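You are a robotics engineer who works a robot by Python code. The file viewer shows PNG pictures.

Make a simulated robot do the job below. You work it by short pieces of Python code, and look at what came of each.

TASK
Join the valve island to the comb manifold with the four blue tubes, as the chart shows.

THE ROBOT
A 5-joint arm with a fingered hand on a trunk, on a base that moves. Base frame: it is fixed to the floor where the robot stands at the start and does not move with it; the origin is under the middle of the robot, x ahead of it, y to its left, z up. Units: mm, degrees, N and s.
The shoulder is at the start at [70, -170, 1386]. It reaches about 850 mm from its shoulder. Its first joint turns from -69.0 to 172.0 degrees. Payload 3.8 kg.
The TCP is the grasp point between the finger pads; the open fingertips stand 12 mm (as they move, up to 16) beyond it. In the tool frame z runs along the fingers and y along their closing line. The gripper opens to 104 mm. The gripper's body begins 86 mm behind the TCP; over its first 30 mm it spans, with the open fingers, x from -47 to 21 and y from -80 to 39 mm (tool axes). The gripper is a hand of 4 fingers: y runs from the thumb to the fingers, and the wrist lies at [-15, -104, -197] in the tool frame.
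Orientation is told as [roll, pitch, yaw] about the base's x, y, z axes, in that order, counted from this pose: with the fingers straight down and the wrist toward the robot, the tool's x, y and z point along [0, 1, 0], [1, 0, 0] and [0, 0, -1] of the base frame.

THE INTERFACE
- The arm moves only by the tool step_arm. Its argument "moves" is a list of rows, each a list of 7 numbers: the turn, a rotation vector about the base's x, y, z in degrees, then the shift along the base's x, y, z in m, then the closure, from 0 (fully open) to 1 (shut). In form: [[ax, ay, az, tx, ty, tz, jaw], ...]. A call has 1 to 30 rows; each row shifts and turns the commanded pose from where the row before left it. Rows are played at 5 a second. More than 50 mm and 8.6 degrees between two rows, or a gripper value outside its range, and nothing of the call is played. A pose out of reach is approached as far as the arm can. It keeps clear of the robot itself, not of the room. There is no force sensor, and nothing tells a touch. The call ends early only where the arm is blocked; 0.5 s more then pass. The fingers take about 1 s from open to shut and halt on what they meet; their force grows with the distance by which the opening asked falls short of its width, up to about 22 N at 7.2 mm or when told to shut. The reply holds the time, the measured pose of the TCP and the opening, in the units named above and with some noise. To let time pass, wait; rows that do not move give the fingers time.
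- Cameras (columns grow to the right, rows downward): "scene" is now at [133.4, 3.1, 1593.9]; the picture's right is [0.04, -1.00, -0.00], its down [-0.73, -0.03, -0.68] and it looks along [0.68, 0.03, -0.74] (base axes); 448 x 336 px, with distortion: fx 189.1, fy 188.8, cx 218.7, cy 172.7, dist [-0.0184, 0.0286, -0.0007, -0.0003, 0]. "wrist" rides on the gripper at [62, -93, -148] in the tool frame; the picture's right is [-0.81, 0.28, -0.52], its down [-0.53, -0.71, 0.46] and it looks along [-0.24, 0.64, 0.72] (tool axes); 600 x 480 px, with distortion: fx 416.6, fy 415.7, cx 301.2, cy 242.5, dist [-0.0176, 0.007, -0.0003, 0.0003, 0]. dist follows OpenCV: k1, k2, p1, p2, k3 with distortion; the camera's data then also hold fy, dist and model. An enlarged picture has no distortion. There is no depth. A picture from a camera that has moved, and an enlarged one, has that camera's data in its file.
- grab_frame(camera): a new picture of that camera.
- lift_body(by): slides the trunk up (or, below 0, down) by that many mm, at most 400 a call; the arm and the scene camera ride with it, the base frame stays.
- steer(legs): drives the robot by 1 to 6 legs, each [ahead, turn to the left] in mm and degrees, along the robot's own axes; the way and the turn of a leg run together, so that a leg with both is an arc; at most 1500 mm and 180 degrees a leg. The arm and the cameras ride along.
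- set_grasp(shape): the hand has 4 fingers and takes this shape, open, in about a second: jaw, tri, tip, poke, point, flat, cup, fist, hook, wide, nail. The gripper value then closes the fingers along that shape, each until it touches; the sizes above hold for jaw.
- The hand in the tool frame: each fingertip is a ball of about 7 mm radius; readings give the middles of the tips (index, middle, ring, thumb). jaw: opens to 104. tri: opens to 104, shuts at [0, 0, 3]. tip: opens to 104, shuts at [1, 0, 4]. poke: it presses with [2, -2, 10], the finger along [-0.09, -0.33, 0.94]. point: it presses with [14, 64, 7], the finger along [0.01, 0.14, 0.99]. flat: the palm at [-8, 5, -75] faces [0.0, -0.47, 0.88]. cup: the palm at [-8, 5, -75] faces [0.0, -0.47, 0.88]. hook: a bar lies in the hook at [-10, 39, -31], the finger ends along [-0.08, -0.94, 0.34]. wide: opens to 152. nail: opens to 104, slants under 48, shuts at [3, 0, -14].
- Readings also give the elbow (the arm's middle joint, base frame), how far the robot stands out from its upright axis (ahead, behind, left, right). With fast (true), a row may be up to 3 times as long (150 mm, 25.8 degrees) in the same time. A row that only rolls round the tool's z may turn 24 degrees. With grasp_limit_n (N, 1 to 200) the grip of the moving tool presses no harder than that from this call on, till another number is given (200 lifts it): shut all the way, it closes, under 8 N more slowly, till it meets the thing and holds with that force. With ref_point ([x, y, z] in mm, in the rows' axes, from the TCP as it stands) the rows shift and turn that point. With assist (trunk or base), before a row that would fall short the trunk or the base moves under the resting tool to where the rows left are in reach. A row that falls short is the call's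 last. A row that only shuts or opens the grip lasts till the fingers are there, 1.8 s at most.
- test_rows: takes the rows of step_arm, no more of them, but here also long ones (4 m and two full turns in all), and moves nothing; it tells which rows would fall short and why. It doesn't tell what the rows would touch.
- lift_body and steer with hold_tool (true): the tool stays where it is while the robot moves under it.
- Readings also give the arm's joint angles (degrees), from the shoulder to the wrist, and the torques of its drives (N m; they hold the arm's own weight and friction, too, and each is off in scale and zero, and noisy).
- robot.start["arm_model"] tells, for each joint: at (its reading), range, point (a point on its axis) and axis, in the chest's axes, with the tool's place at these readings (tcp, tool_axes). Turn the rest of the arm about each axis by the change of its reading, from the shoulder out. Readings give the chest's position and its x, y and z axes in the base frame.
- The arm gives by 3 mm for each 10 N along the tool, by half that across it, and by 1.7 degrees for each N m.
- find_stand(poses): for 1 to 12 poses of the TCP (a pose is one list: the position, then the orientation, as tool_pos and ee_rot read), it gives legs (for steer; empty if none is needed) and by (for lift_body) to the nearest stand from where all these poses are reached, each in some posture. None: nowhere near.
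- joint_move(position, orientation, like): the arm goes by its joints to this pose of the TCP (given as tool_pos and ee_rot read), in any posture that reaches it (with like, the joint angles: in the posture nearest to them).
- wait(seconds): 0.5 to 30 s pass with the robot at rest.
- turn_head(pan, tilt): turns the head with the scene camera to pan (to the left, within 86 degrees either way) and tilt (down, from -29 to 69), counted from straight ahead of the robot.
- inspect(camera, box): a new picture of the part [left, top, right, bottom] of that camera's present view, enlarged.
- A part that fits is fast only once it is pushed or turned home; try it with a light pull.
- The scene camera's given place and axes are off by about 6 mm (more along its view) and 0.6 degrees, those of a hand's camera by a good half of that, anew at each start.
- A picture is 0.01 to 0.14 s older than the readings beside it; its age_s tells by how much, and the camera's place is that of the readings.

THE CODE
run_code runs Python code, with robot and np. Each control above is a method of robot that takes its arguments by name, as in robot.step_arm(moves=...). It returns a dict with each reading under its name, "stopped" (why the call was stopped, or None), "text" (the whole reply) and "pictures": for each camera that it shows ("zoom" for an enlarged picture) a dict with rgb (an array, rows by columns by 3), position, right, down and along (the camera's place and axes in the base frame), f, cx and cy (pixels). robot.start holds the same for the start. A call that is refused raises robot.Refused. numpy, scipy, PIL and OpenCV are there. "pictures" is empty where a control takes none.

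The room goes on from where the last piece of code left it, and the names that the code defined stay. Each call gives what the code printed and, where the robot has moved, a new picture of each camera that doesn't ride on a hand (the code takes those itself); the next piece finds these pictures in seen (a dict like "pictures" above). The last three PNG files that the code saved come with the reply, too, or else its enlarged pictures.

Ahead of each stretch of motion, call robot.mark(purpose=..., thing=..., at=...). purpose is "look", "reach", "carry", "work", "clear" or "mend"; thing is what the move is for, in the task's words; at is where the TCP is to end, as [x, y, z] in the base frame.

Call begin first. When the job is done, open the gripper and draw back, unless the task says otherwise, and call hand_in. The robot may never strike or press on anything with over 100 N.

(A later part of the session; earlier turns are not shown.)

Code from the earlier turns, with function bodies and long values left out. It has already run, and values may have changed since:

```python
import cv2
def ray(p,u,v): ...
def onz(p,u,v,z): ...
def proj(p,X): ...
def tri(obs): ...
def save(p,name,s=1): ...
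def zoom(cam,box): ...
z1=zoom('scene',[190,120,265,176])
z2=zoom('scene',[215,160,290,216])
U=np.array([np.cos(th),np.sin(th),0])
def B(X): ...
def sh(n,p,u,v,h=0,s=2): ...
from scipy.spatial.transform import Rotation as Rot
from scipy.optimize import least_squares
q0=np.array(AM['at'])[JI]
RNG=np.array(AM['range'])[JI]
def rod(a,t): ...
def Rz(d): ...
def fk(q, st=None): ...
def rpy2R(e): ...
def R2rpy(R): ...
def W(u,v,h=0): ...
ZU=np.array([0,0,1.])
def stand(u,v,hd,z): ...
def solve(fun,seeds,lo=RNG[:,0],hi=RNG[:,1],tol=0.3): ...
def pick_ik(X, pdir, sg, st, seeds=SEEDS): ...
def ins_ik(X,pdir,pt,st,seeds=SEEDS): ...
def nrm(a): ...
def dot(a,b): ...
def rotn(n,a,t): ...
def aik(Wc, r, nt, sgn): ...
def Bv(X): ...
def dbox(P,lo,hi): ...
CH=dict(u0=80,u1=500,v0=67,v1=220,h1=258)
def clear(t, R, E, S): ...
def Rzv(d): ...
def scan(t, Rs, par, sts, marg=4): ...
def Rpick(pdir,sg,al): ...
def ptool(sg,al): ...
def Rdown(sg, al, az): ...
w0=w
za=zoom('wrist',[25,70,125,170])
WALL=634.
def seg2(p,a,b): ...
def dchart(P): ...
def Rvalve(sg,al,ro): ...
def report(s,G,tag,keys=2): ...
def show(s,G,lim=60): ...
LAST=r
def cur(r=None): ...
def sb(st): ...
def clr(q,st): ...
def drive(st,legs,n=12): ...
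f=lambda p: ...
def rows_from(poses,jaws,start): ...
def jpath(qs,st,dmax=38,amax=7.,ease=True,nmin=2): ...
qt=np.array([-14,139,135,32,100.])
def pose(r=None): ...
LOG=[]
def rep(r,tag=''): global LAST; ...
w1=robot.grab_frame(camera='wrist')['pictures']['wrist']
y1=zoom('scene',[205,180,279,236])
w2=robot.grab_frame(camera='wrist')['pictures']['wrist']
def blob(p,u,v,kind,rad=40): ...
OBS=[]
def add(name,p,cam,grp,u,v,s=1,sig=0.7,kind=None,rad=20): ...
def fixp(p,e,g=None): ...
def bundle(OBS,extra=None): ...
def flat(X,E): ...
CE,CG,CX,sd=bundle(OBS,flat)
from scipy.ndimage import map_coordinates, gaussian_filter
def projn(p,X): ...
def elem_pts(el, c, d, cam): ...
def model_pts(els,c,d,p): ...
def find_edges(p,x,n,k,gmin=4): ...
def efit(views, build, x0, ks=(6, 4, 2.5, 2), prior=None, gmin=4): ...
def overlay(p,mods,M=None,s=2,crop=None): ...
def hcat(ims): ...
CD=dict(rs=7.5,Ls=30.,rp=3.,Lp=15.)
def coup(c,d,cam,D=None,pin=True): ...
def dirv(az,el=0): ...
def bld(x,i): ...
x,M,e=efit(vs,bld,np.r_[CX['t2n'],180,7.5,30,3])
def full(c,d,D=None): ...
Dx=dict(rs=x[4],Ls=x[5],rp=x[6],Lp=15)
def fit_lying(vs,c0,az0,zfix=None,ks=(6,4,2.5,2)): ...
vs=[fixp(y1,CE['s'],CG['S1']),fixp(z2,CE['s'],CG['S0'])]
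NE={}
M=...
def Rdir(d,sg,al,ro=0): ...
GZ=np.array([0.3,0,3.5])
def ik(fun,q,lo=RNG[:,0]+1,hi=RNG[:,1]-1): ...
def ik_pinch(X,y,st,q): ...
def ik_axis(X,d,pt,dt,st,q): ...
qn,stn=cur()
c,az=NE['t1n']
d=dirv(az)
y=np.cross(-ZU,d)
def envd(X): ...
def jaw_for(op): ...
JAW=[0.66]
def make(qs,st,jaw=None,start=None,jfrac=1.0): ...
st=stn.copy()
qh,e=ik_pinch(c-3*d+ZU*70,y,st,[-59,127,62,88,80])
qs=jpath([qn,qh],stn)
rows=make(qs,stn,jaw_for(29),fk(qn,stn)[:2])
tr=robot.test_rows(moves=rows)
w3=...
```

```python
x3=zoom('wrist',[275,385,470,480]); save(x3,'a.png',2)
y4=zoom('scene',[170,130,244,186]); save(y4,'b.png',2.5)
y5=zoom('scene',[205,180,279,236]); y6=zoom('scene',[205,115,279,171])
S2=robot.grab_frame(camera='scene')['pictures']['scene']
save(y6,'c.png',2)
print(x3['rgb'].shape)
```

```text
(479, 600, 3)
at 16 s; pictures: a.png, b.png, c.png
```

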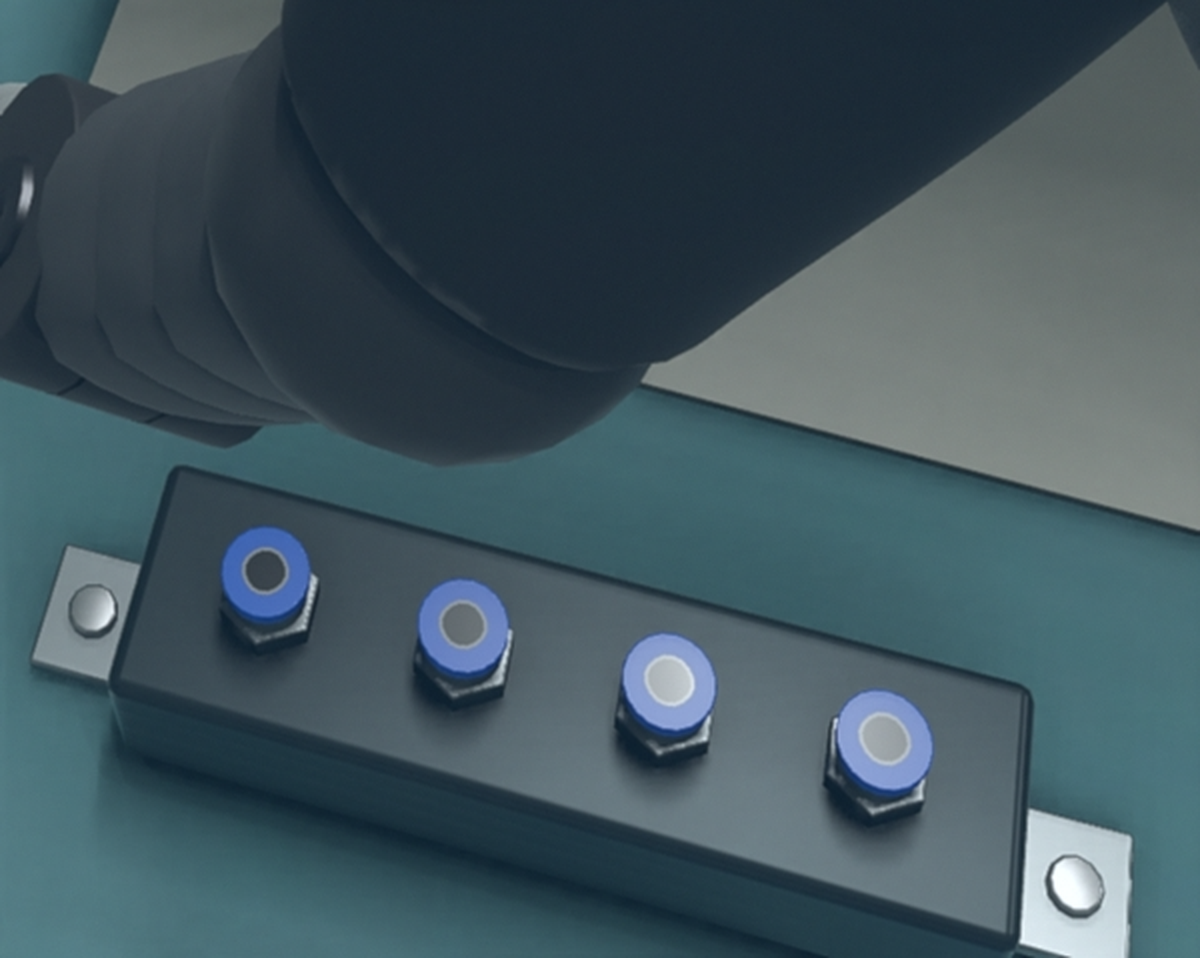

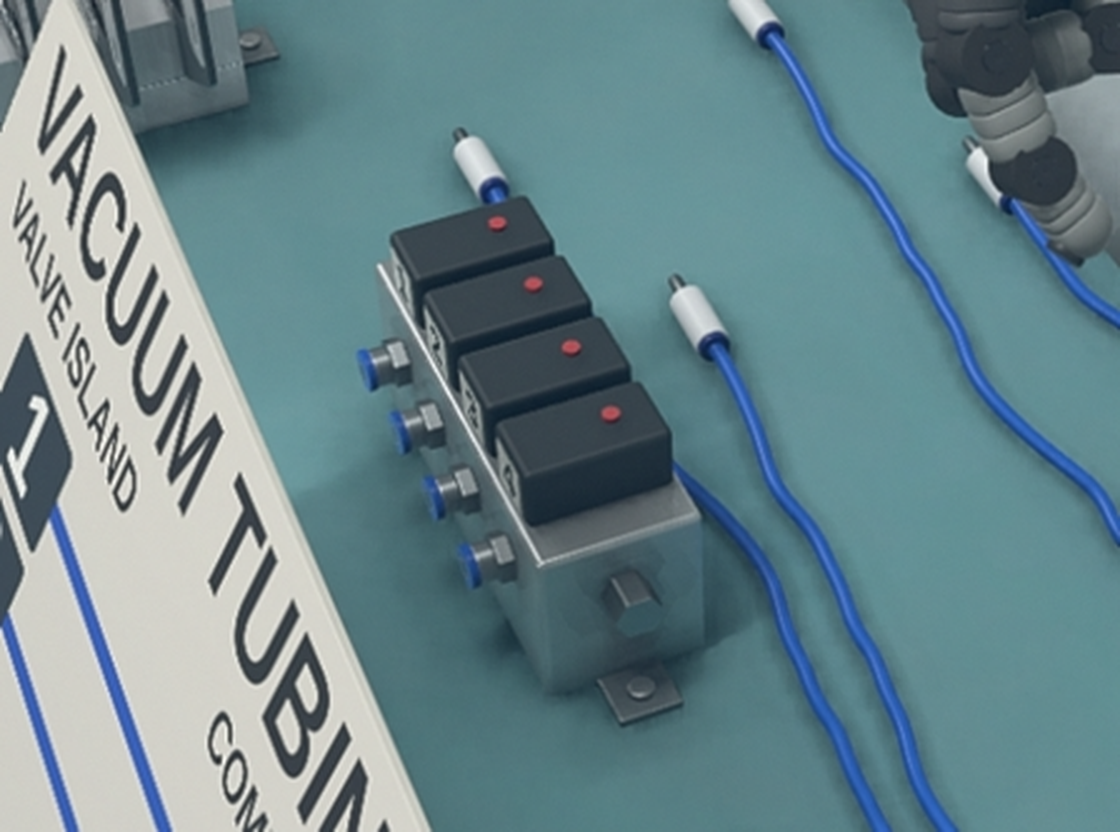

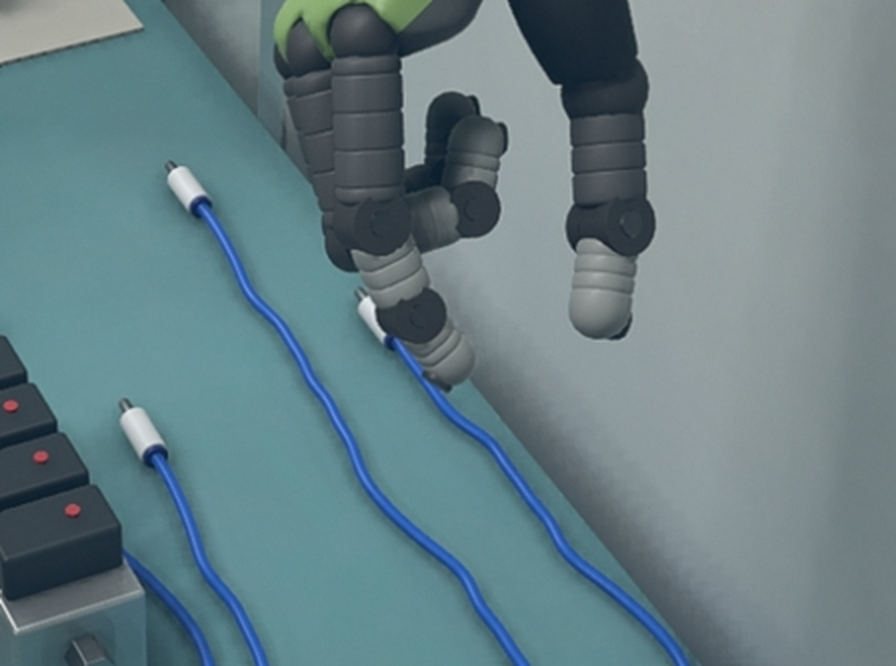

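```python
for n,(u,v) in zip('DCBA',[(265,571),(463,624),(669,681),(884,739)]): add(n,x3,'w','w3',u,v,2,.6)
add('cbolt',x3,'w','w3',93,609,2,1.2)
add('r1',z1,'s','S0',244,167,2,.3,'red',10);add('r1',y4,'s','S1',497,223,2.5,.3,'red',10)
add('chT',w3,'w','w3',393,302,1.5,1)
CE,CG,CX,sd=bundle(OBS,flat)
print({k:np.round(v,2).tolist() for k,v in CE.items()})
for n in ('A','D','t1n','cFL','chT'): print(n,B(CX[n]),sd[2][n])
print('base corner',[ (lambda X:(Rz(-a[2])@(X-np.r_[a[:2],0]))) (onz(p,u/1.5,v/1.5,h)) for h in (150,200,250) for p,u,v,a in ((w2,120,492,cur()[1]),(w3,346,477,cur()[1]))])
r=robot.lift_body(by=-286); rep(r)
w4=robot.grab_frame(camera='wrist')['pictures']['wrist']; save(w4,'a.png',1.5)
```

```text
{'s': [-4.35, -1.52, 0.78, -0.23, -0.08, 0.37], 'w': [0.17, -0.36, 2.94, -0.05, 0.24, -0.33]}
A [269.4 327.8  41.1] [1.5 1.6 2.4]
D [161.1 327.3  41.1] [1.3 1.4 2.3]
t1n [189.4 395.7  -4.1] [2.  1.5 3.2]
cFL [  8.4  -6.4 -11.9] [1.4 1.5 3.2]
chT [ 87.  209.  254.1] [1.5 1.4 2.4]
base corner [array([ 79.3, 293.3, 150. ]), array([ 75.5, 310.4, 150. ]), array([ 86.7, 272.2, 200. ]), array([ 88.4, 275.4, 200. ]), array([ 94.2, 251.1, 250. ]), array([101.3, 240.3, 250. ])]
 t=19.4 stop None tcpB [189.5 395.2  73.7] open 29.4 q [-56.2 127.6  54.6 103.5  87.1] st [-323.4  110.1   20.2 1101.4] fk-err [-1.3 -0.3 -0.4] 0.16
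at 19 s; pictures: scene, a.png
```

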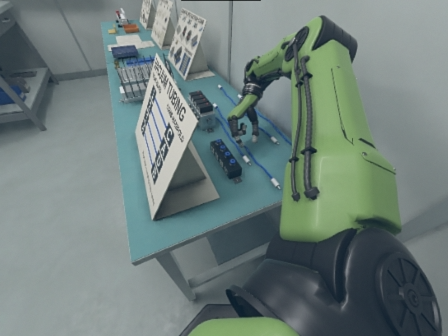

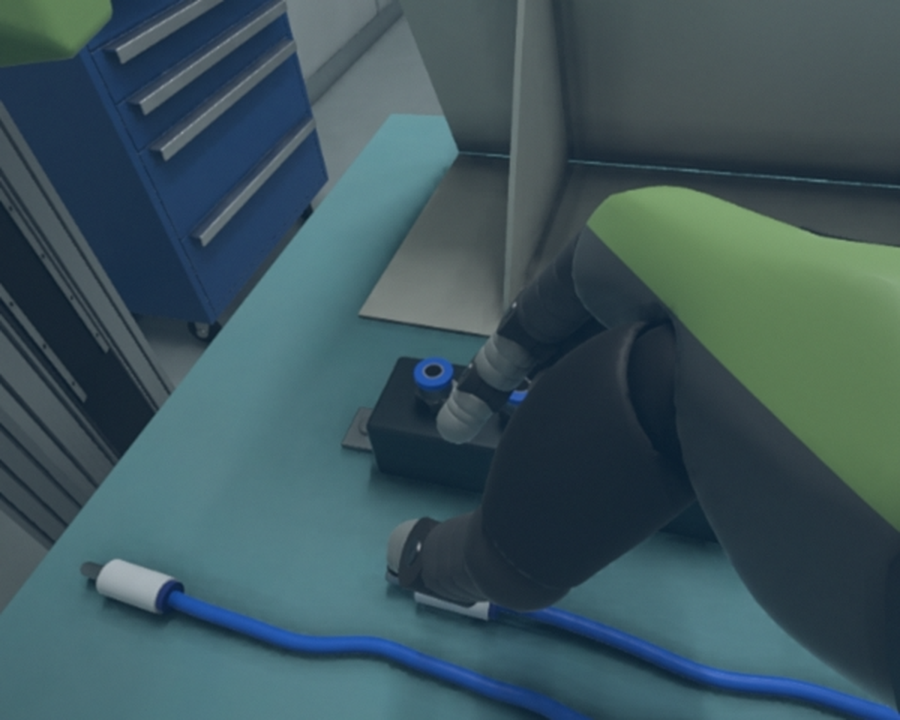

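```python
x4=zoom('wrist',[40,340,165,440]); x4b=zoom('wrist',[220,215,345,315]); x4c=zoom('wrist',[240,350,365,450])
y7=zoom('scene',[205,135,279,191])
save(y7,'a.png',2.5); save(hcat([x4['rgb'],x4b['rgb']]),'b.png'); save(x4c,'c.png')
```

```text
at 19 s; pictures: a.png, b.png, c.png
```

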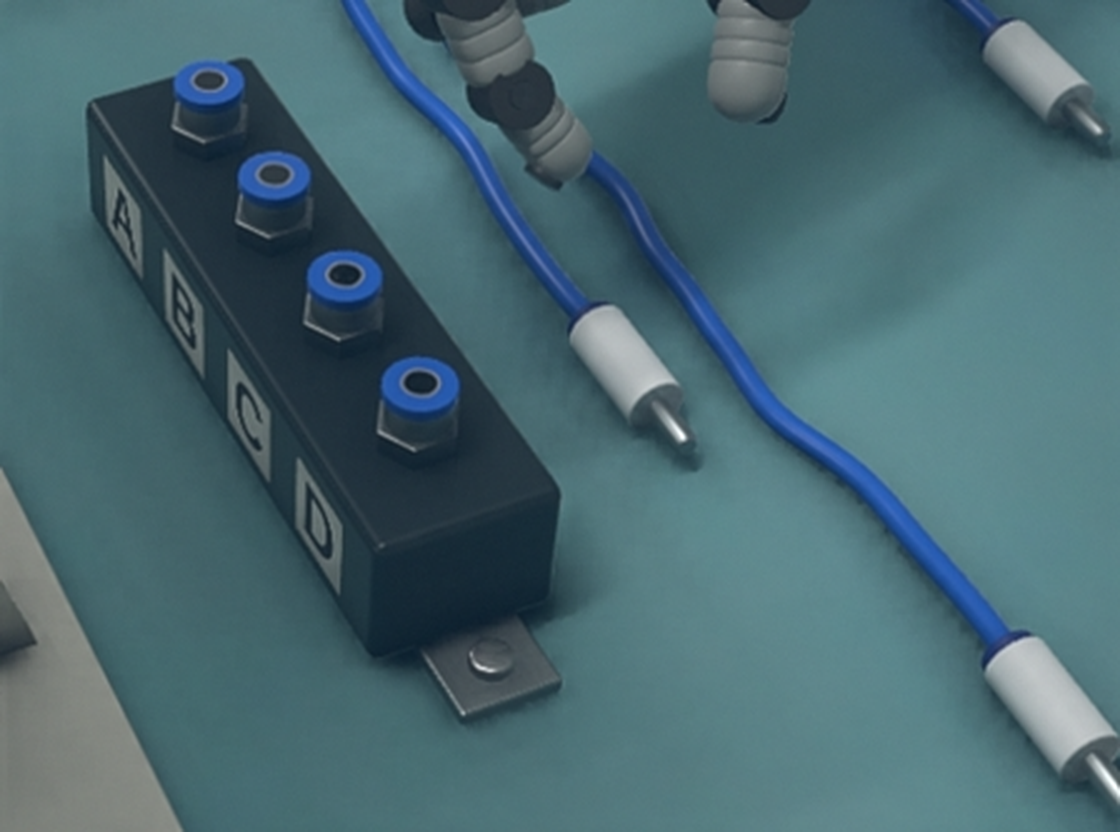

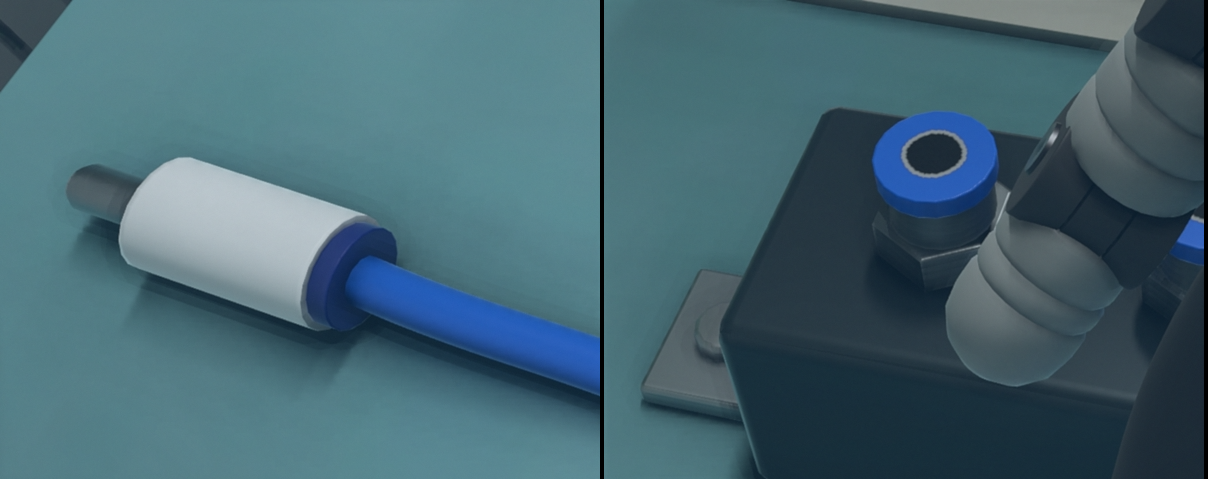

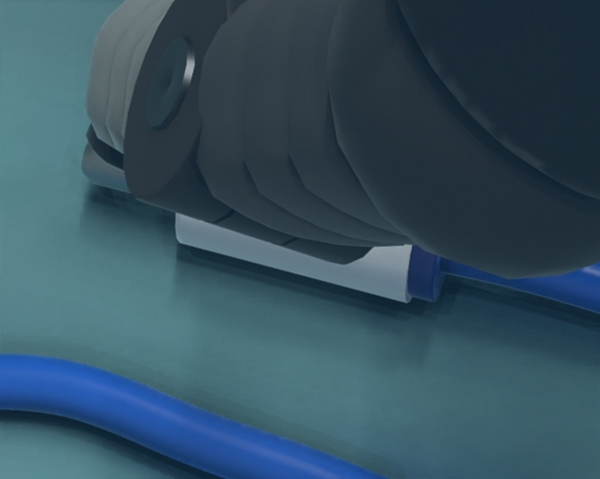

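```python
def add_sleeve(name,p,cam,grp,c0,az0,sig=.4,ks=(7,4,2.5,2),seed=None):
    pf=fixp(p,CE[cam],CG.get(grp))
    if seed is not None: c0=onz(pf,*seed,c0[2])
    big=pf['f']*14/((c0-pf['position'])@pf['along'])>50
    if big: pf['ks']=2
    c,az,M,e=fit_lying([pf],c0,az0,None if big else c0[2],ks)
    u,v=proj(pf,c); OBS[:]=[o for o in OBS if not(o[0]==name and o[3]==grp)]; OBS.append((name,p,cam,grp,u,v,sig)); print(name,grp,B(c),round(az,1),round(e,2))
    return pf,c,az,M
for n in ('t1n','t2n','t3n'):
    add_sleeve(n,z2,'s','S0',*NE[n],seed=proj(fixp(z2,CE['s'],CG['S0']),CX[n]));add_sleeve(n,y1,'s','S1',*NE[n],seed=proj(fixp(y1,CE['s'],CG['S1']),CX[n]))
add_sleeve('t2n',za,'w','w0',CX['t2n'],178,.6,seed=(303,245))
o=add_sleeve('t2n',x4,'w','w4',CX['t2n'],178,.6,seed=(248,243)); save(overlay(o[0],[full(o[1],dirv(o[2]))],o[3]),'a.png')
add_sleeve('t1n',y7,'s','S3',CX['t1n'],180,seed=(625/2.5,366/2.5));add_sleeve('t2n',y7,'s','S3',CX['t2n'],178,seed=(1052/2.5,708/2.5));add_sleeve('t3n',y7,'s','S3',CX['t3n'],180,seed=(1036/2.5,72/2.5))
for n,(u,v) in zip('ABCD',[(209,80),(274,174),(344,274),(420,383)]): add(n,y7,'s','S3',u,v,2.5,.3,'hole',14)
add('D',x4b,'w','w4',934-604,153,1,.6,'hole',50)
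add('cbolt',y7,'s','S3',490,657,2.5)
def flat(X,E):
    hz=np.mean([X[k][2] for k in ('t1n','t2n','t3n','t4n')]); ha=np.mean([X[k][2] for k in 'ABCD'])
    return np.r_[[(X[k][2]-hz)/.3 for k in ('t1n','t2n','t3n','t4n')],[(X[k][2]-hz+7)/.7 for k in ('cFL','cBL')],[(X[k][2]-ha)/.1 for k in 'ABCD']]
CE,CG,CX,sd=bundle(OBS,flat)
print({k:np.round(v,2).tolist() for k,v in CE.items()}); print({k:np.round(v,2).tolist() for k,v in CG.items()})
for n in ('A','B','C','D','t1n','t2n','t3n','t4n','cFL','chT'): print(n,B(CX[n]),sd[2][n])
pf=fixp(x4c,CE['w'],CG['w4']); save(overlay(pf,[full(CX['t1n'],dirv(180))]),'b.png')
```

```text
t1n S0 [184.  393.5  -0.8] 180.2 0.35
t1n S1 [184.3 394.2  -0.8] 180.1 0.47
t2n S0 [ 60.8 423.4  -0.9] 178.2 0.36
t2n S1 [ 60.9 423.7  -0.9] 177.7 0.42
t3n S0 [233.6 541.5  -0.9] 180.2 0.34
t3n S1 [234.  542.1  -0.9] 180.3 0.38
t2n w0 [ 61.5 425.7  -3.8] 177.8 0.1
t2n w4 [ 60.5 423.3  -4. ] 178.1 0.1
Traceback (most recent call last):
  File "code31", line 13, in <module>
    o=add_sleeve('t2n',x4,'w','w4',CX['t2n'],178,.6,seed=(248,243)); save(overlay(o[0],[full(o[1],dirv(o[2]))],o[3]),'a.png')
                                                                          ~~~~~~~^^^^^^^^^^^^^^^^^^^^^^^^^^^^^^^^^^^
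  File "code25", line 59, in overlay
    for q in M[0][M[1]]: cv2.circle(img,tuple(int(round((v+.5)*s*16-8)) for v in q),12,(255,255,0),-1,cv2.LINE_AA,4)
                  ~^^^
IndexError: list index out of range
at 19 s; pictures: none, as the robot has not moved
```

```python
save(overlay(o[0],[full(o[1],dirv(o[2]))],o[3][0]),'a.png')
add_sleeve('t1n',y7,'s','S3',CX['t1n'],180,seed=(625/2.5,366/2.5));add_sleeve('t2n',y7,'s','S3',CX['t2n'],178,seed=(1052/2.5,708/2.5));add_sleeve('t3n',y7,'s','S3',CX['t3n'],180,seed=(1036/2.5,72/2.5))
for n,(u,v) in zip('ABCD',[(209,80),(274,174),(344,274),(420,383)]): add(n,y7,'s','S3',u,v,2.5,.3,'hole',14)
add('D',x4b,'w','w4',934-604,153,1,.6,'hole',50)
add('cbolt',y7,'s','S3',490,657,2.5)
def flat(X,E):
    hz=np.mean([X[k][2] for k in ('t1n','t2n','t3n','t4n')]); ha=np.mean([X[k][2] for k in 'ABCD'])
    return np.r_[[(X[k][2]-hz)/.3 for k in ('t1n','t2n','t3n','t4n')],[(X[k][2]-hz+7)/.7 for k in ('cFL','cBL')],[(X[k][2]-ha)/.1 for k in 'ABCD']]
CE,CG,CX,sd=bundle(OBS,flat)
print({k:np.round(v,2).tolist() for k,v in CE.items()}); print({k:np.round(v,2).tolist() for k,v in CG.items()})
for n in ('A','B','C','D','t1n','t2n','t3n','t4n','cFL','chT'): print(n,B(CX[n]),sd[2][n])
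pf=fixp(x4c,CE['w'],CG['w4']); save(overlay(pf,[full(CX['t1n'],dirv(180))]),'b.png')
```

```text
t1n S3 [187.9 395.8  -4.1] 180.0 0.3
t2n S3 [ 63.9 425.8  -4.2] 178.4 0.31
t3n S3 [237.9 544.8  -4.3] 180.3 0.34
  big t1n w0 [-0.3  3.6]
{'s': [-2.03, 1.56, 0.59, -0.05, -0.23, 0.31], 'w': [0.99, -1.31, 1.66, -0.05, 0.05, -0.3]}
{'S0': [-0.09, -0.13, -0.07, -0.0, 0.01, 0.01], 'S1': [0.09, 0.28, 0.08, -0.0, -0.0, -0.01], 'S3': [-0.04, -0.1, -0.03, 0.01, -0.0, -0.0], 'w0': [-0.08, -0.03, -0.47, -0.01, 0.05, -0.02], 'w1': [0.3, -0.07, 0.31, 0.01, -0.05, -0.02], 'w2': [-0.17, -0.11, -0.01, -0.01, 0.02, 0.01], 'w3': [-1.0, 0.28, 0.01, 0.05, 0.06, 0.02], 'w4': [0.96, -0.12, 0.16, -0.02, -0.02, -0.01]}
A [267.8 327.   42.8] [1.1 1.3 2.2]
B [231.7 326.9  42.8] [1.1 1.3 2.2]
C [195.6 326.7  42.8] [1.1 1.2 2.2]
D [159.5 326.6  42.9] [1.  1.1 2.2]
t1n [184.8 394.4  -2.1] [1.1 1.2 2.2]
t2n [ 61.3 424.3  -2.4] [1.  1.  2.2]
t3n [234.9 542.4  -2.1] [1.4 1.4 2.2]
t4n [ 91.9 584.   -2.2] [1.8 1.4 2.2]
cFL [ 6.4 -5.6 -9.4] [1.2 1.2 2.4]
chT [ 84.7 208.7 255.1] [1.3 1.2 2.3]
at 19 s; pictures: a.png, b.png
```

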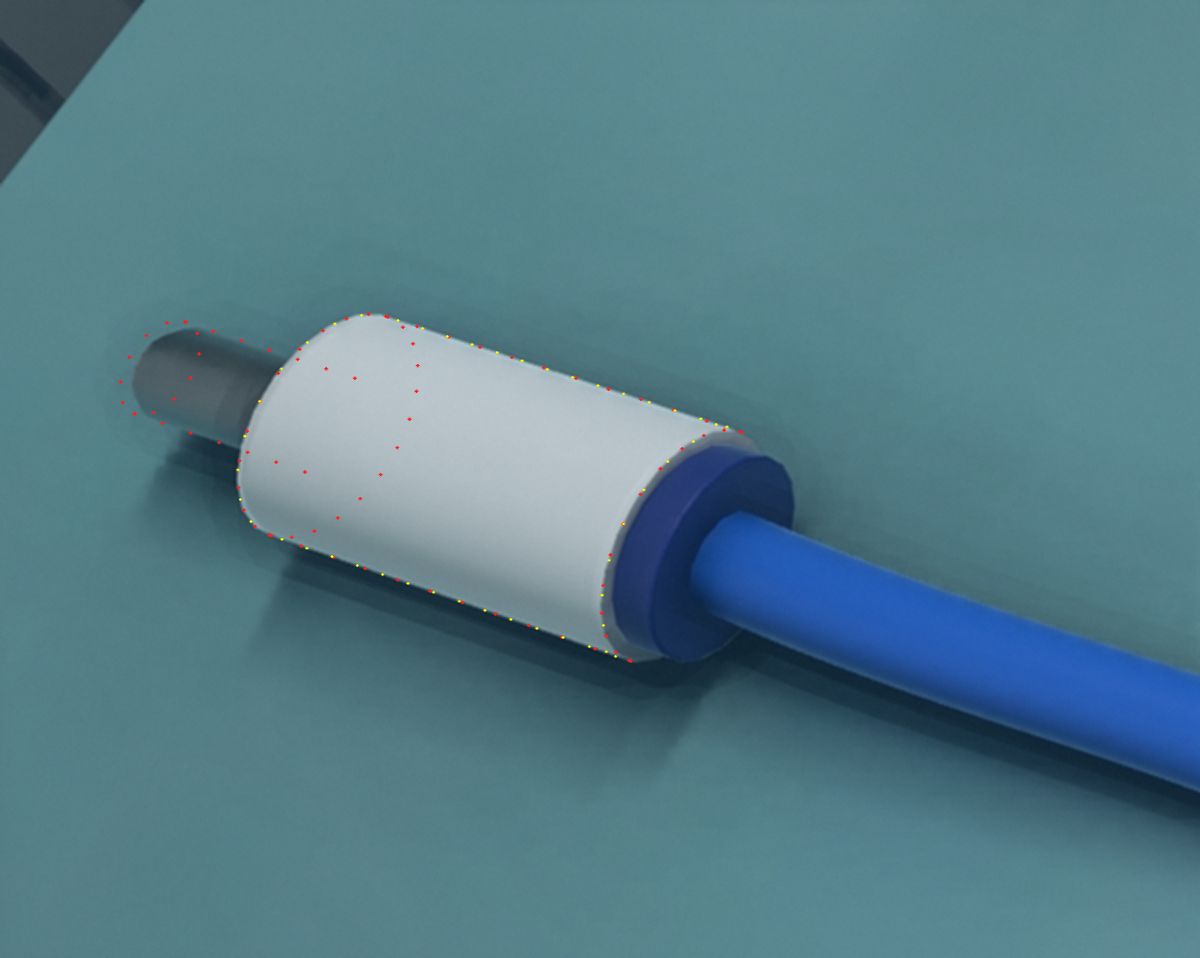

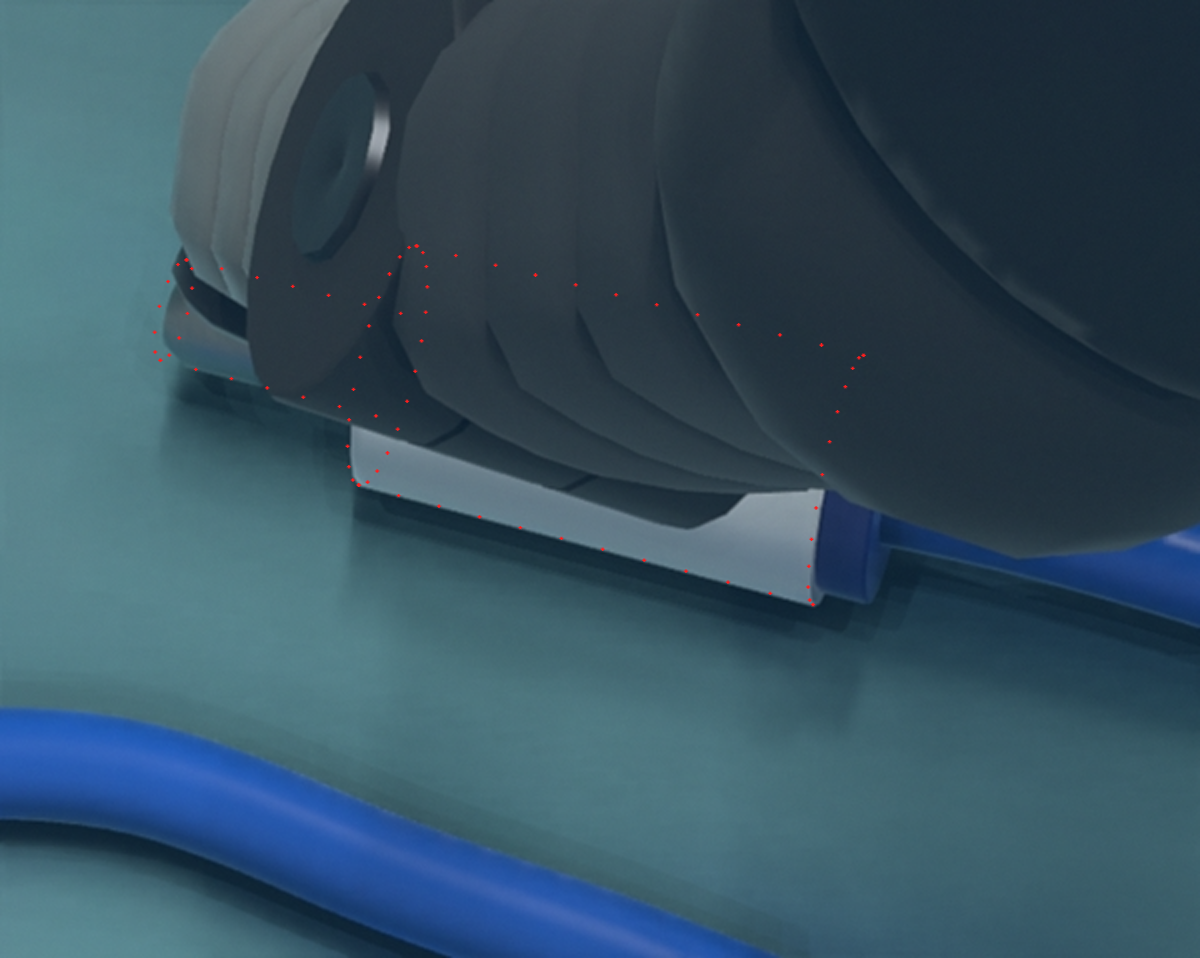

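```python
ps=np.array([robot.grab_frame(camera='wrist')['pictures']['wrist']['position'] for i in range(6)]); print(ps-ps.mean(0))
t,R=pose(); ww=robot.grab_frame(camera='wrist')['pictures']['wrist']
print(np.round(R.T@(ww['position']-t),2).tolist(), np.round(R.T@np.c_[ww['right'],ww['down'],ww['along']],4).tolist())
t0_,R0_=pose(robot.start); print(np.round(R0_.T@(w0['position']-t0_),2).tolist(), np.round(R0_.T@np.c_[w0['right'],w0['down'],w0['along']],4).tolist())
print(LAST['fingertips'])
def draw_tips(p,t,R,tips,s=4,r=7):
    img=cv2.resize(p['rgb'],None,fx=s,fy=s,interpolation=cv2.INTER_CUBIC)
    for k in tips:
        X=t+R@np.array(k); c=(proj(p,X)+.5)*s-.5; rr=r*p['f']/((X-p['position'])@p['along'])*s
        cv2.circle(img,tuple(int(a*16) for a in c),int(rr*16),(255,0,0),1,cv2.LINE_AA,4)
    return img
tips=[LAST['fingertips'][0],LAST['fingertips'][3]]
a=draw_tips(fixp(y7,CE['s'],CG['S3']),t,R,tips)[0:400,700:1400]
b=draw_tips(fixp(w4,CE['w'],CG['w4']),t,R,tips,3)[720:1240,700:1100]
save(hcat([a,b]),'a.png')
```

```text
[[0. 0. 0.]
 [0. 0. 0.]
 [0. 0. 0.]
 [0. 0. 0.]
 [0. 0. 0.]
 [0. 0. 0.]]
[62.12, -91.41, -144.95] [[-0.8107, -0.5324, -0.2436], [0.2747, -0.7132, 0.645], [-0.5172, 0.4559, 0.7243]]
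[62.3, -95.0, -147.8] [[-0.8109, -0.5315, -0.2448], [0.2742, -0.7147, 0.6434], [-0.5168, 0.4547, 0.7253]]
[[1.2, 21.3, 4.2], [-9.0, -4.5, -47.2], [-25.8, -7.2, -54.9], [-0.4, -23.5, 3.5]]
at 19 s; pictures: a.png
```

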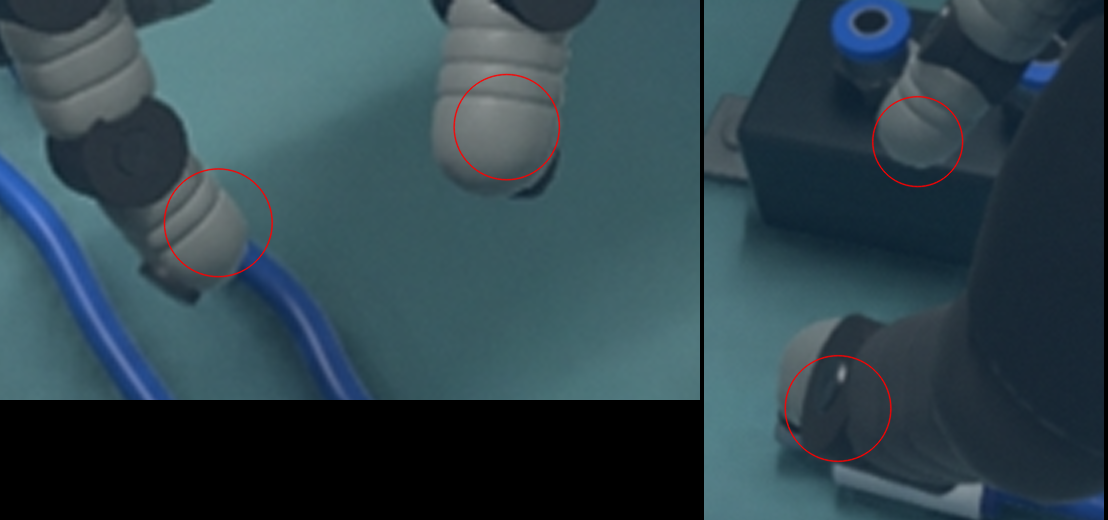

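```python
prs=[(robot.start,w0),(LOG[0],w1),(LOG[2],w2),(LOG[3],w3),(LOG[4],w4)]
Cs=[];Os=[]
for r_,p in prs:
    t,R=pose(r_); Os.append(R.T@(p['position']-t)); Cs.append(R.T@np.c_[p['right'],p['down'],p['along']])
    q,st=cur(r_); tf,Rf,_=fk(q,st); print(Os[-1],'via fk',Rf.T@(p['position']-tf))
CAMR=Rot.from_matrix(Cs).mean().as_matrix(); CAMO=np.array([62.,-93,-148]); print(np.mean(Os,0))
def tool_from(p):
    C=Rot.from_matrix(np.c_[p['right'],p['down'],p['along']]).as_matrix(); R=C@CAMR.T; return p['position']-R@CAMO,R
for r_,p in prs: print(tool_from(p)[0],R2rpy(tool_from(p)[1]),r_['tool_pos'],r_['ee_rot'])
print('cmd tuck',fk(qt,cur(robot.start)[1])[0]-fk(q0,cur(robot.start)[1])[0],tool_from(w1)[0]-tool_from(w0)[0])
print('cmd hover',fk(qh,stn)[0]-fk(qn,stn)[0],tool_from(w3)[0]-tool_from(w2)[0])
print(robot.test_rows(moves=[[0,0,0,0,0,0,JAW[0]]])['text'])
t,R=tool_from(w4); print([t+R@np.array(k) for k in LAST['fingertips']])
a=draw_tips(fixp(y7,CE['s'],CG['S3']),t,R,tips)[0:400,700:1400]
b=draw_tips(fixp(w4,CE['w']),t,R,tips,3)[720:1240,700:1100]
save(hcat([a,b]),'a.png')
```

```text
[  62.3  -95.  -147.8] via fk [  63.3  -94.4 -147.9]
[  63.8  -92.6 -147.1] via fk [  61.5  -92.2 -147.8]
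[  61.7  -91.6 -147.3] via fk [  61.9  -92.2 -147.4]
[  62.3  -92.9 -149.9] via fk [  60.9  -93.3 -149. ]
[  62.1  -91.4 -145. ] via fk [  61.4  -91.8 -146.1]
[  62.4  -92.7 -147.4]
[ 468.6 -388.2 1028.4] [-0.   0.  -0.1] [470.7, -388.4, 1028.6] [0.0, 0.0, 0.0]
[ 326.2 -155.  1253.3] [10.4 -1.7 73.5] [328.0, -155.9, 1253.9] [10.4, -1.7, 73.5]
[ 474.5   36.7 1253. ] [ 10.5  -1.7 122.4] [475.1, 35.4, 1253.7] [10.5, -1.7, 122.4]
[ 730.1 -111.4 1218.9] [ 38.4  -0.3 119.2] [729.3, -111.9, 1217.2] [38.4, -0.3, 119.2]
[ 727.6 -111.3  931.5] [ 38.3  -0.2 119.4] [730.2, -111.9, 933.7] [38.3, -0.1, 119.4]
cmd tuck [-145.1  233.9  226. ] [-142.3  233.3  225. ]
cmd hover [ 253.6 -147.   -35.1] [ 255.6 -148.1  -34.1]
every row is in reach
fingertips at the last pose, as now bent (base frame): [[716.0, -94.0, 930.0], [763.0, -97.0, 963.0], [780.0, -91.0, 960.0], [739.0, -132.0, 930.0]]
[array([714.1, -94.5, 929. ]), array([761.5, -97.5, 962.9]), array([778.5, -91. , 958.6]), array([ 737.5, -132.7,  928.4])]
at 19 s; pictures: scene, a.png
```

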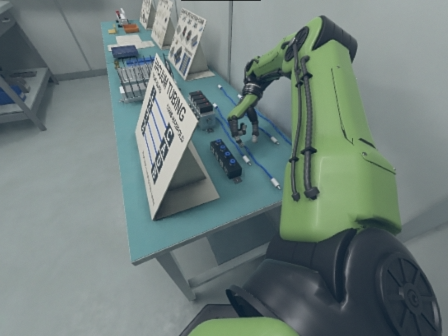

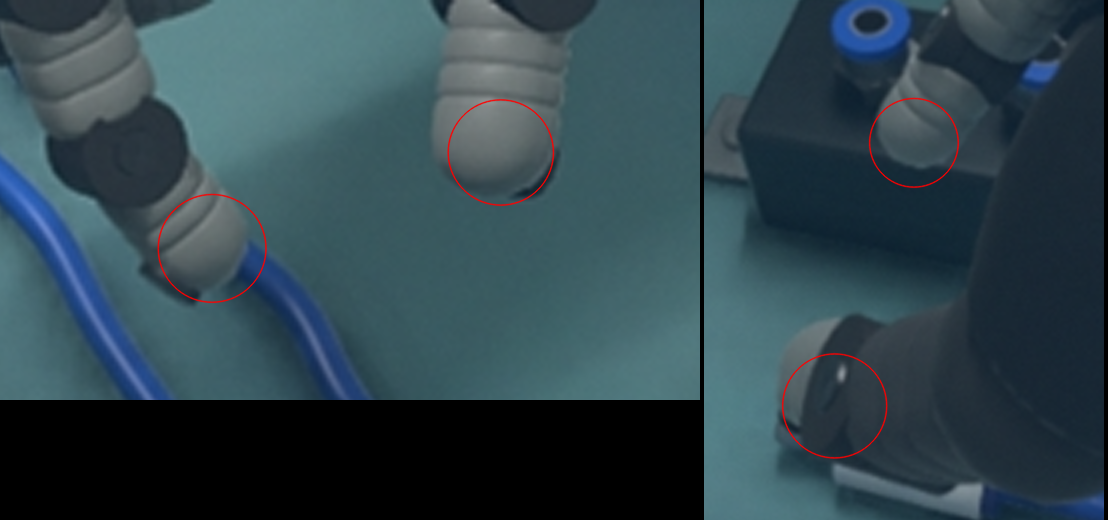

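```python
def fused(r,p):
    t1,R1=pose(r); t2,R2=tool_from(p); q,st=cur(r); t3,R3,_=fk(q,st)
    return (t1+t2+t3)/3,Rot.from_matrix([R1,R2,R3]).mean().as_matrix()
def repose(p,t,R):
    C=R@CAMR; p.update(position=t+R@CAMO,right=C[:,0],down=C[:,1],along=C[:,2]); return p
FP={}
for g,(r_,p) in zip(('w0','w1','w2','w3','w4'),prs): FP[g]=fused(r_,p)
for o in OBS:
    if o[2]=='w': repose(o[1],*FP[o[3]])
for p in (x4c,w4): repose(p,*FP['w4'])
CE,CG,CX,sd=bundle(OBS,flat)
print({k:np.round(v,2).tolist() for k,v in CE.items()}); print({k:np.round(v[:3],2).tolist() for k,v in CG.items()})
for n in ('A','B','C','D','t1n','t2n','t3n','t4n','cFL','chT'): print(n,B(CX[n]),sd[2][n])
NOW={}
def sense():
    w=robot.grab_frame(camera='wrist')['pictures']['wrist']; t,R=fused(LAST,w); q,st=cur()
    f=lambda q:(lambda a:np.r_[a[0]-t,300*Rot.from_matrix(a[1]@R.T).as_rotvec()])(fk(q,st))
    NOW.update(t=t,R=R,q=ik(f,q)[0],st=st,w=repose(w,t,R)); return NOW
def wzoom(box): return repose(zoom('wrist',box),NOW['t'],NOW['R'])
def play(qs,jaw=None,jfrac=1.0,tag='',lim=None,extra=0,minclr=None):
    st=NOW['st']; rows=make(qs,st,jaw,fk(NOW['q'],st)[:2],jfrac)+[[0,0,0,0,0,0,JAW[0] if jaw is None else jaw]]*extra
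    c=np.array([clr(q,st) for q in qs]).min(0); print('rows',len(rows),'clear',c)
    if minclr is not None and (c<minclr).any(): print('NOT PLAYED: clearance'); return
    for i in range(0,len(rows),30):
        tr=robot.test_rows(moves=rows[i:i+30])
        if 'every row' not in tr['text']: print('NOT PLAYED',tr['text']); return
        r=robot.step_arm(moves=rows[i:i+30],**({'grasp_limit_n':lim} if lim else {})); JAW[0]=rows[min(i+29,len(rows)-1)][6]
        if r['stopped']: break
    rep(r,tag); sense(); tg=fk(qs[-1],st)[0]; print('   off target (B)',Bv(NOW['t'])-Bv(tg)); return r
sense()
c=CX['t1n']; d=dirv(180.1); y=np.cross(-ZU,d); Xg=c-2*d+1.5*ZU
q=NOW['q']; qs=[]; X0=NOW['t']+NOW['R']@GZ
for s in (.12,.35,.6,.8,.92,.98,1):
    X=X0+(Xg-X0)*np.array([min(1,s*1.5),min(1,s*1.5),s]); q,e=ik_pinch(X,y,NOW['st'],q); qs.append(q)
robot.mark(purpose='reach',thing='blue tube, coupling for port A',at=[float(x) for x in fk(q,NOW['st'])[0]])
r=play(qs)
xa=wzoom([220,265,370,385]); ya=zoom('scene',[210,135,284,191]); save(xa,'a.png',1.5); save(ya,'b.png',2.5)
```

```text
big t1n w0 [-0.4  3.3]
{'s': [-1.5, 0.29, 0.54, -0.08, -0.23, 0.27], 'w': [0.3, -1.63, 1.74, -0.06, 0.12, -0.36]}
{'S0': [-0.02, -0.14, -0.12], 'S1': [0.12, 0.3, 0.04], 'S3': [-0.11, -0.12, 0.08], 'w0': [-0.08, 0.01, -0.35], 'w1': [0.3, 0.02, 0.35], 'w2': [-0.21, -0.14, -0.01], 'w3': [-0.5, 0.2, 0.08], 'w4': [0.51, -0.12, -0.06]}
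A [267.5 327.5  44. ] [1.1 1.3 2.2]
B [231.5 327.4  44. ] [1.1 1.3 2.2]
C [195.6 327.2  44. ] [1.  1.2 2.2]
D [159.5 327.2  44. ] [1.  1.1 2.2]
t1n [184.7 394.9  -0.9] [1.1 1.2 2.2]
t2n [ 61.4 424.9  -1.1] [0.9 1.  2.2]
t3n [234.8 542.8  -0.8] [1.4 1.4 2.2]
t4n [ 92.2 584.1  -0.9] [1.8 1.5 2.2]
cFL [ 6.5 -4.7 -8.2] [1.2 1.2 2.4]
chT [ 85.  209.5 255.8] [1.2 1.2 2.3]
rows 7 clear [ 17.9  89.3 114.7 116.7   9.9 427.3]
 t=21.3 stop None tcpB [190.5 394.4   2.8] open 29.3 q [-59.4 125.6  59.8  90.9  80.1] st [-323.6  108.1   20.2 1096.2] fk-err [-1.9  0.6  0.5] 0.08
   off target (B) [ 1.  -1.3 -0.4]
at 21 s; pictures: scene, a.png, b.png
```

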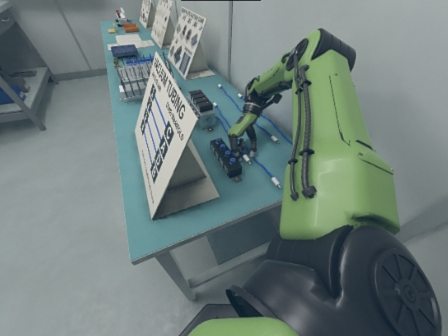

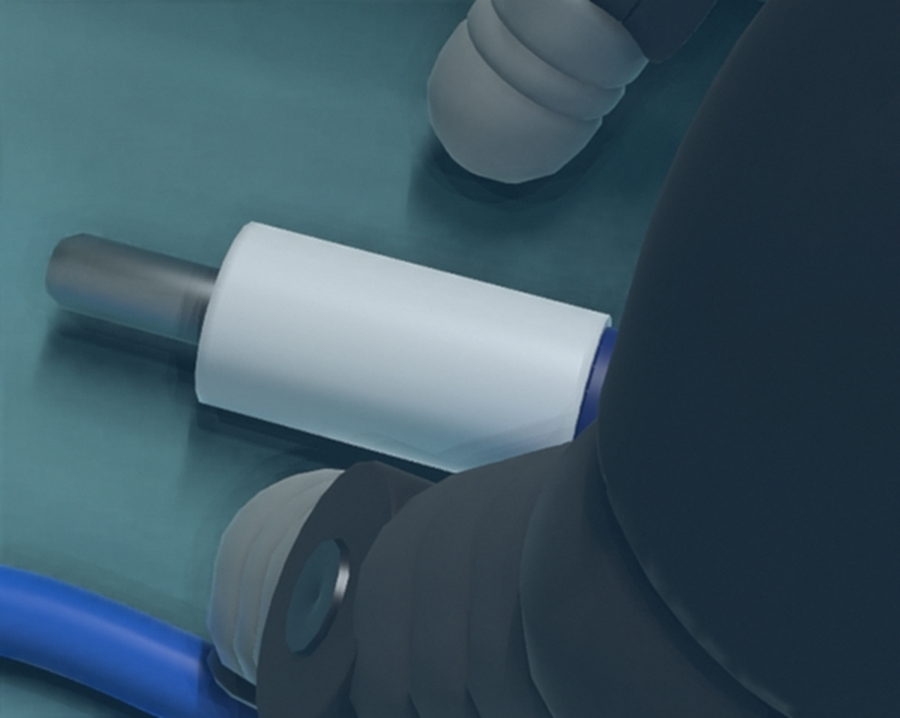

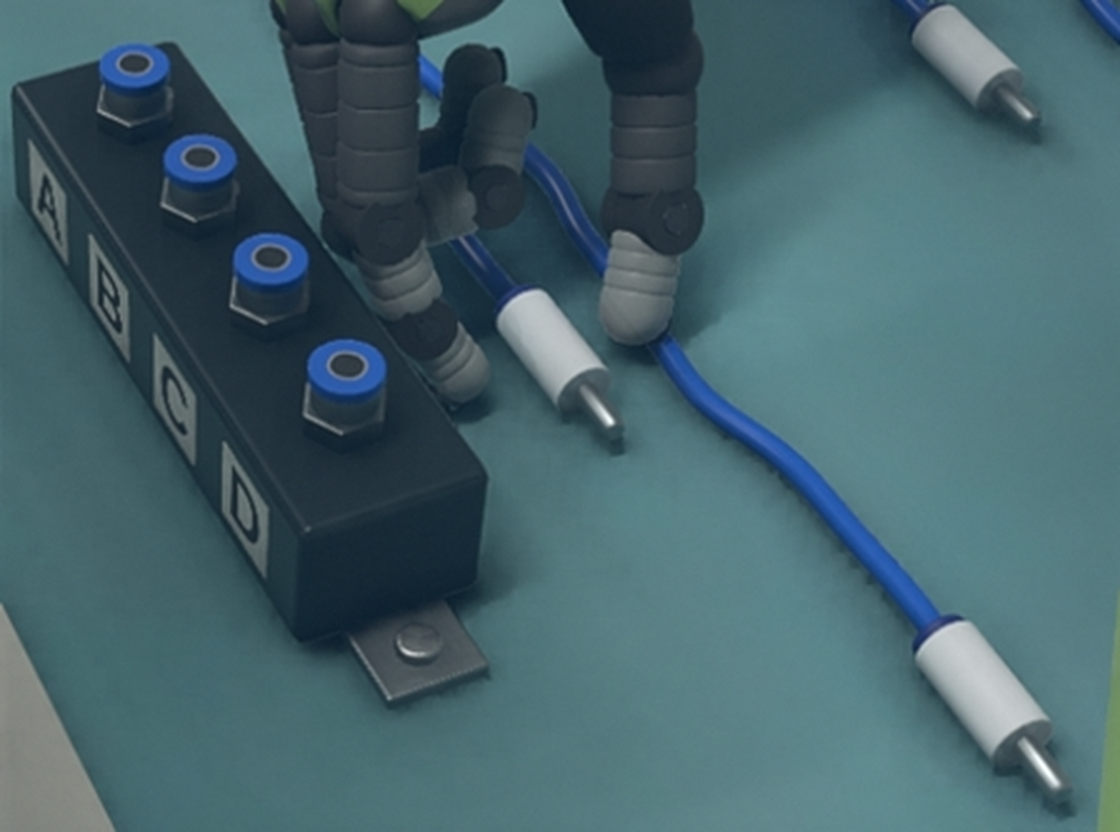

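```python
def wcal(p): return fixp(p,CE['w'])
def scal(p): return fixp(p,CE['s'])
def darkmask(p,th=60,dil=5):
    im=gaussian_filter(p['rgb'].astype(float),(1.5,1.5,0)); m=(im.max(-1)<th)
    return cv2.dilate(m.astype(np.uint8),np.ones((2*dil+1,2*dil+1),np.uint8))>0
def fit_free(vs,c0,d0,ks=(9,6,4,2.5,2),els=None,prior=None):
    d0=nrm(np.array(d0,float)); a=nrm(np.cross(d0,[.3,.5,.8])); b=np.cross(d0,a)
    un=lambda x:(x[:3],nrm(d0+a*x[3]/50+b*x[4]/50))
    def bld(x,i): c,d=un(x); return (els or coup(c,d,vs[i]['position'],pin=False)),c,d
    x,M,e=efit(vs,bld,np.r_[c0,0,0],ks=ks,prior=(lambda x:prior(*un(x))) if prior else None)
    return un(x)+(M,e)
def intool(c,d): return NOW['R'].T@(c-NOW['t']),NOW['R'].T@d
pf=wcal(xa); pf['ks']=1.5
c0=onz(pf,400/1.5,360/1.5,c[2])
c1,d1,M,e=fit_free([pf],c0,d); ct,dt=intool(c1,d1); print(B(c1),e,'tool',ct,np.round(dt,3).tolist())
print('tips',[B(NOW['t']+NOW['R']@np.array(k)) for k in (LAST['fingertips'][0],LAST['fingertips'][3])],LAST['fingertips'])
save(overlay(pf,[full(c1,d1)],M[0],1.5),'a.png')
save(draw_tips(scal(ya),NOW['t'],NOW['R'],[LAST['fingertips'][0],LAST['fingertips'][3]],5)[400:1000,700:1500],'b.png')
```

```text
[185.  393.2  -1. ] 0.13712822589134988 tool [1.9 0.4 6. ] [0.854, 0.002, 0.52]
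tips [array([186.5, 372.3,   0.1]), array([187. , 417.4,   1.3])] [[1.2, 21.3, 4.2], [-9.0, -4.5, -47.2], [-25.8, -7.2, -54.9], [1.5, -23.8, 3.0]]
at 21 s; pictures: a.png, b.png
```

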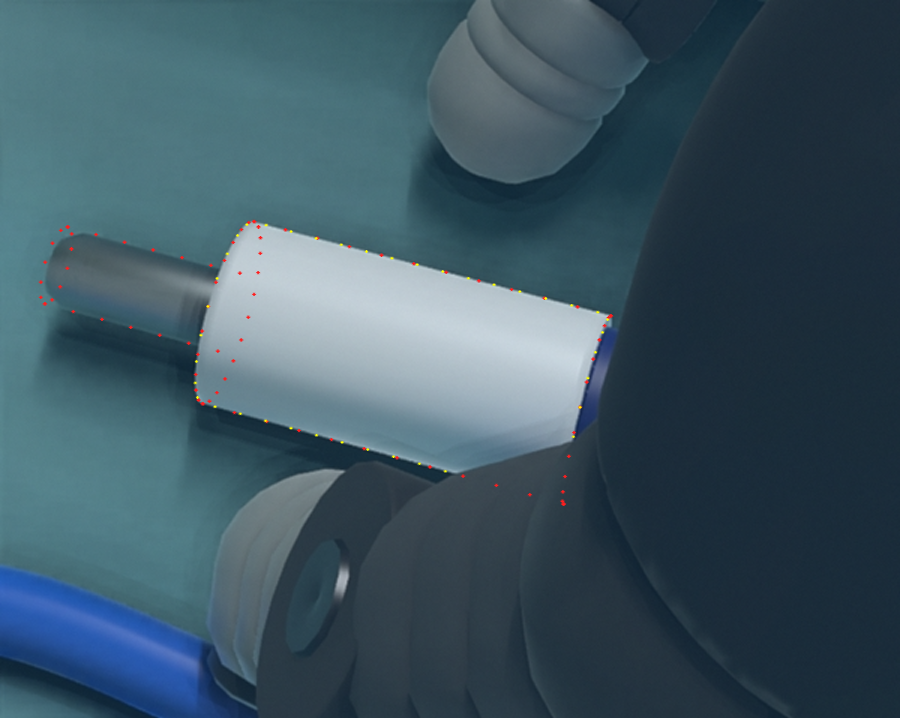

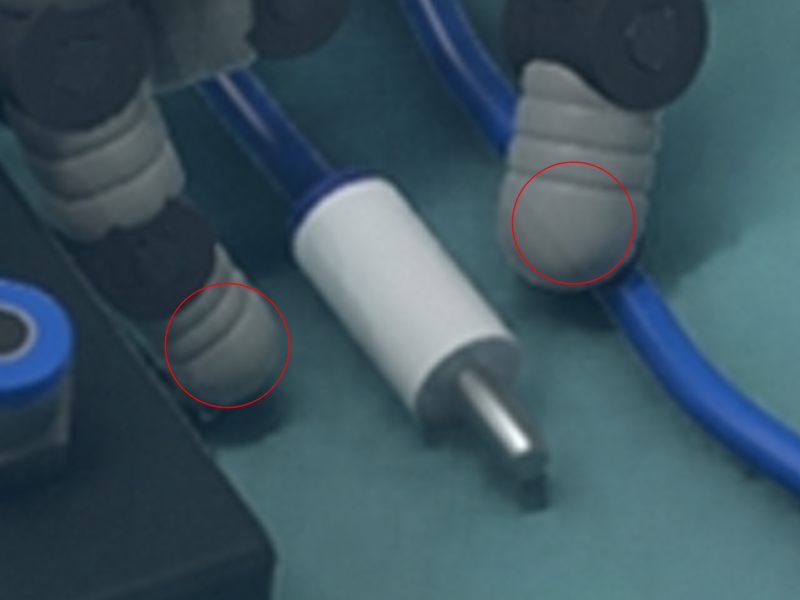

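```python
def grip(j,lim=None,tag=''):
    r=robot.step_arm(moves=[[0,0,0,0,0,0,j]],**({'grasp_limit_n':lim} if lim else {})); JAW[0]=j; rep(r,tag); print(r['fingertips']); sense(); return r
r=grip(1.0)
xb=wzoom([220,265,370,385]); yb=zoom('scene',[210,135,284,191]); save(xb,'a.png',1.5); save(yb,'b.png',2.5)
```

```text
t=22.2 stop None tcpB [190.8 394.7   2.6] open 5.6 q [-59.5 125.6  59.7  90.8  80.1] st [-323.7  108.    20.2 1096.3] fk-err [-1.9  0.3  0.1] 0.06
[[1.1, 9.9, 4.7], [-9.0, -4.5, -47.2], [-25.8, -7.2, -54.9], [0.9, -15.0, 3.8]]
at 22 s; pictures: scene, a.png, b.png
```

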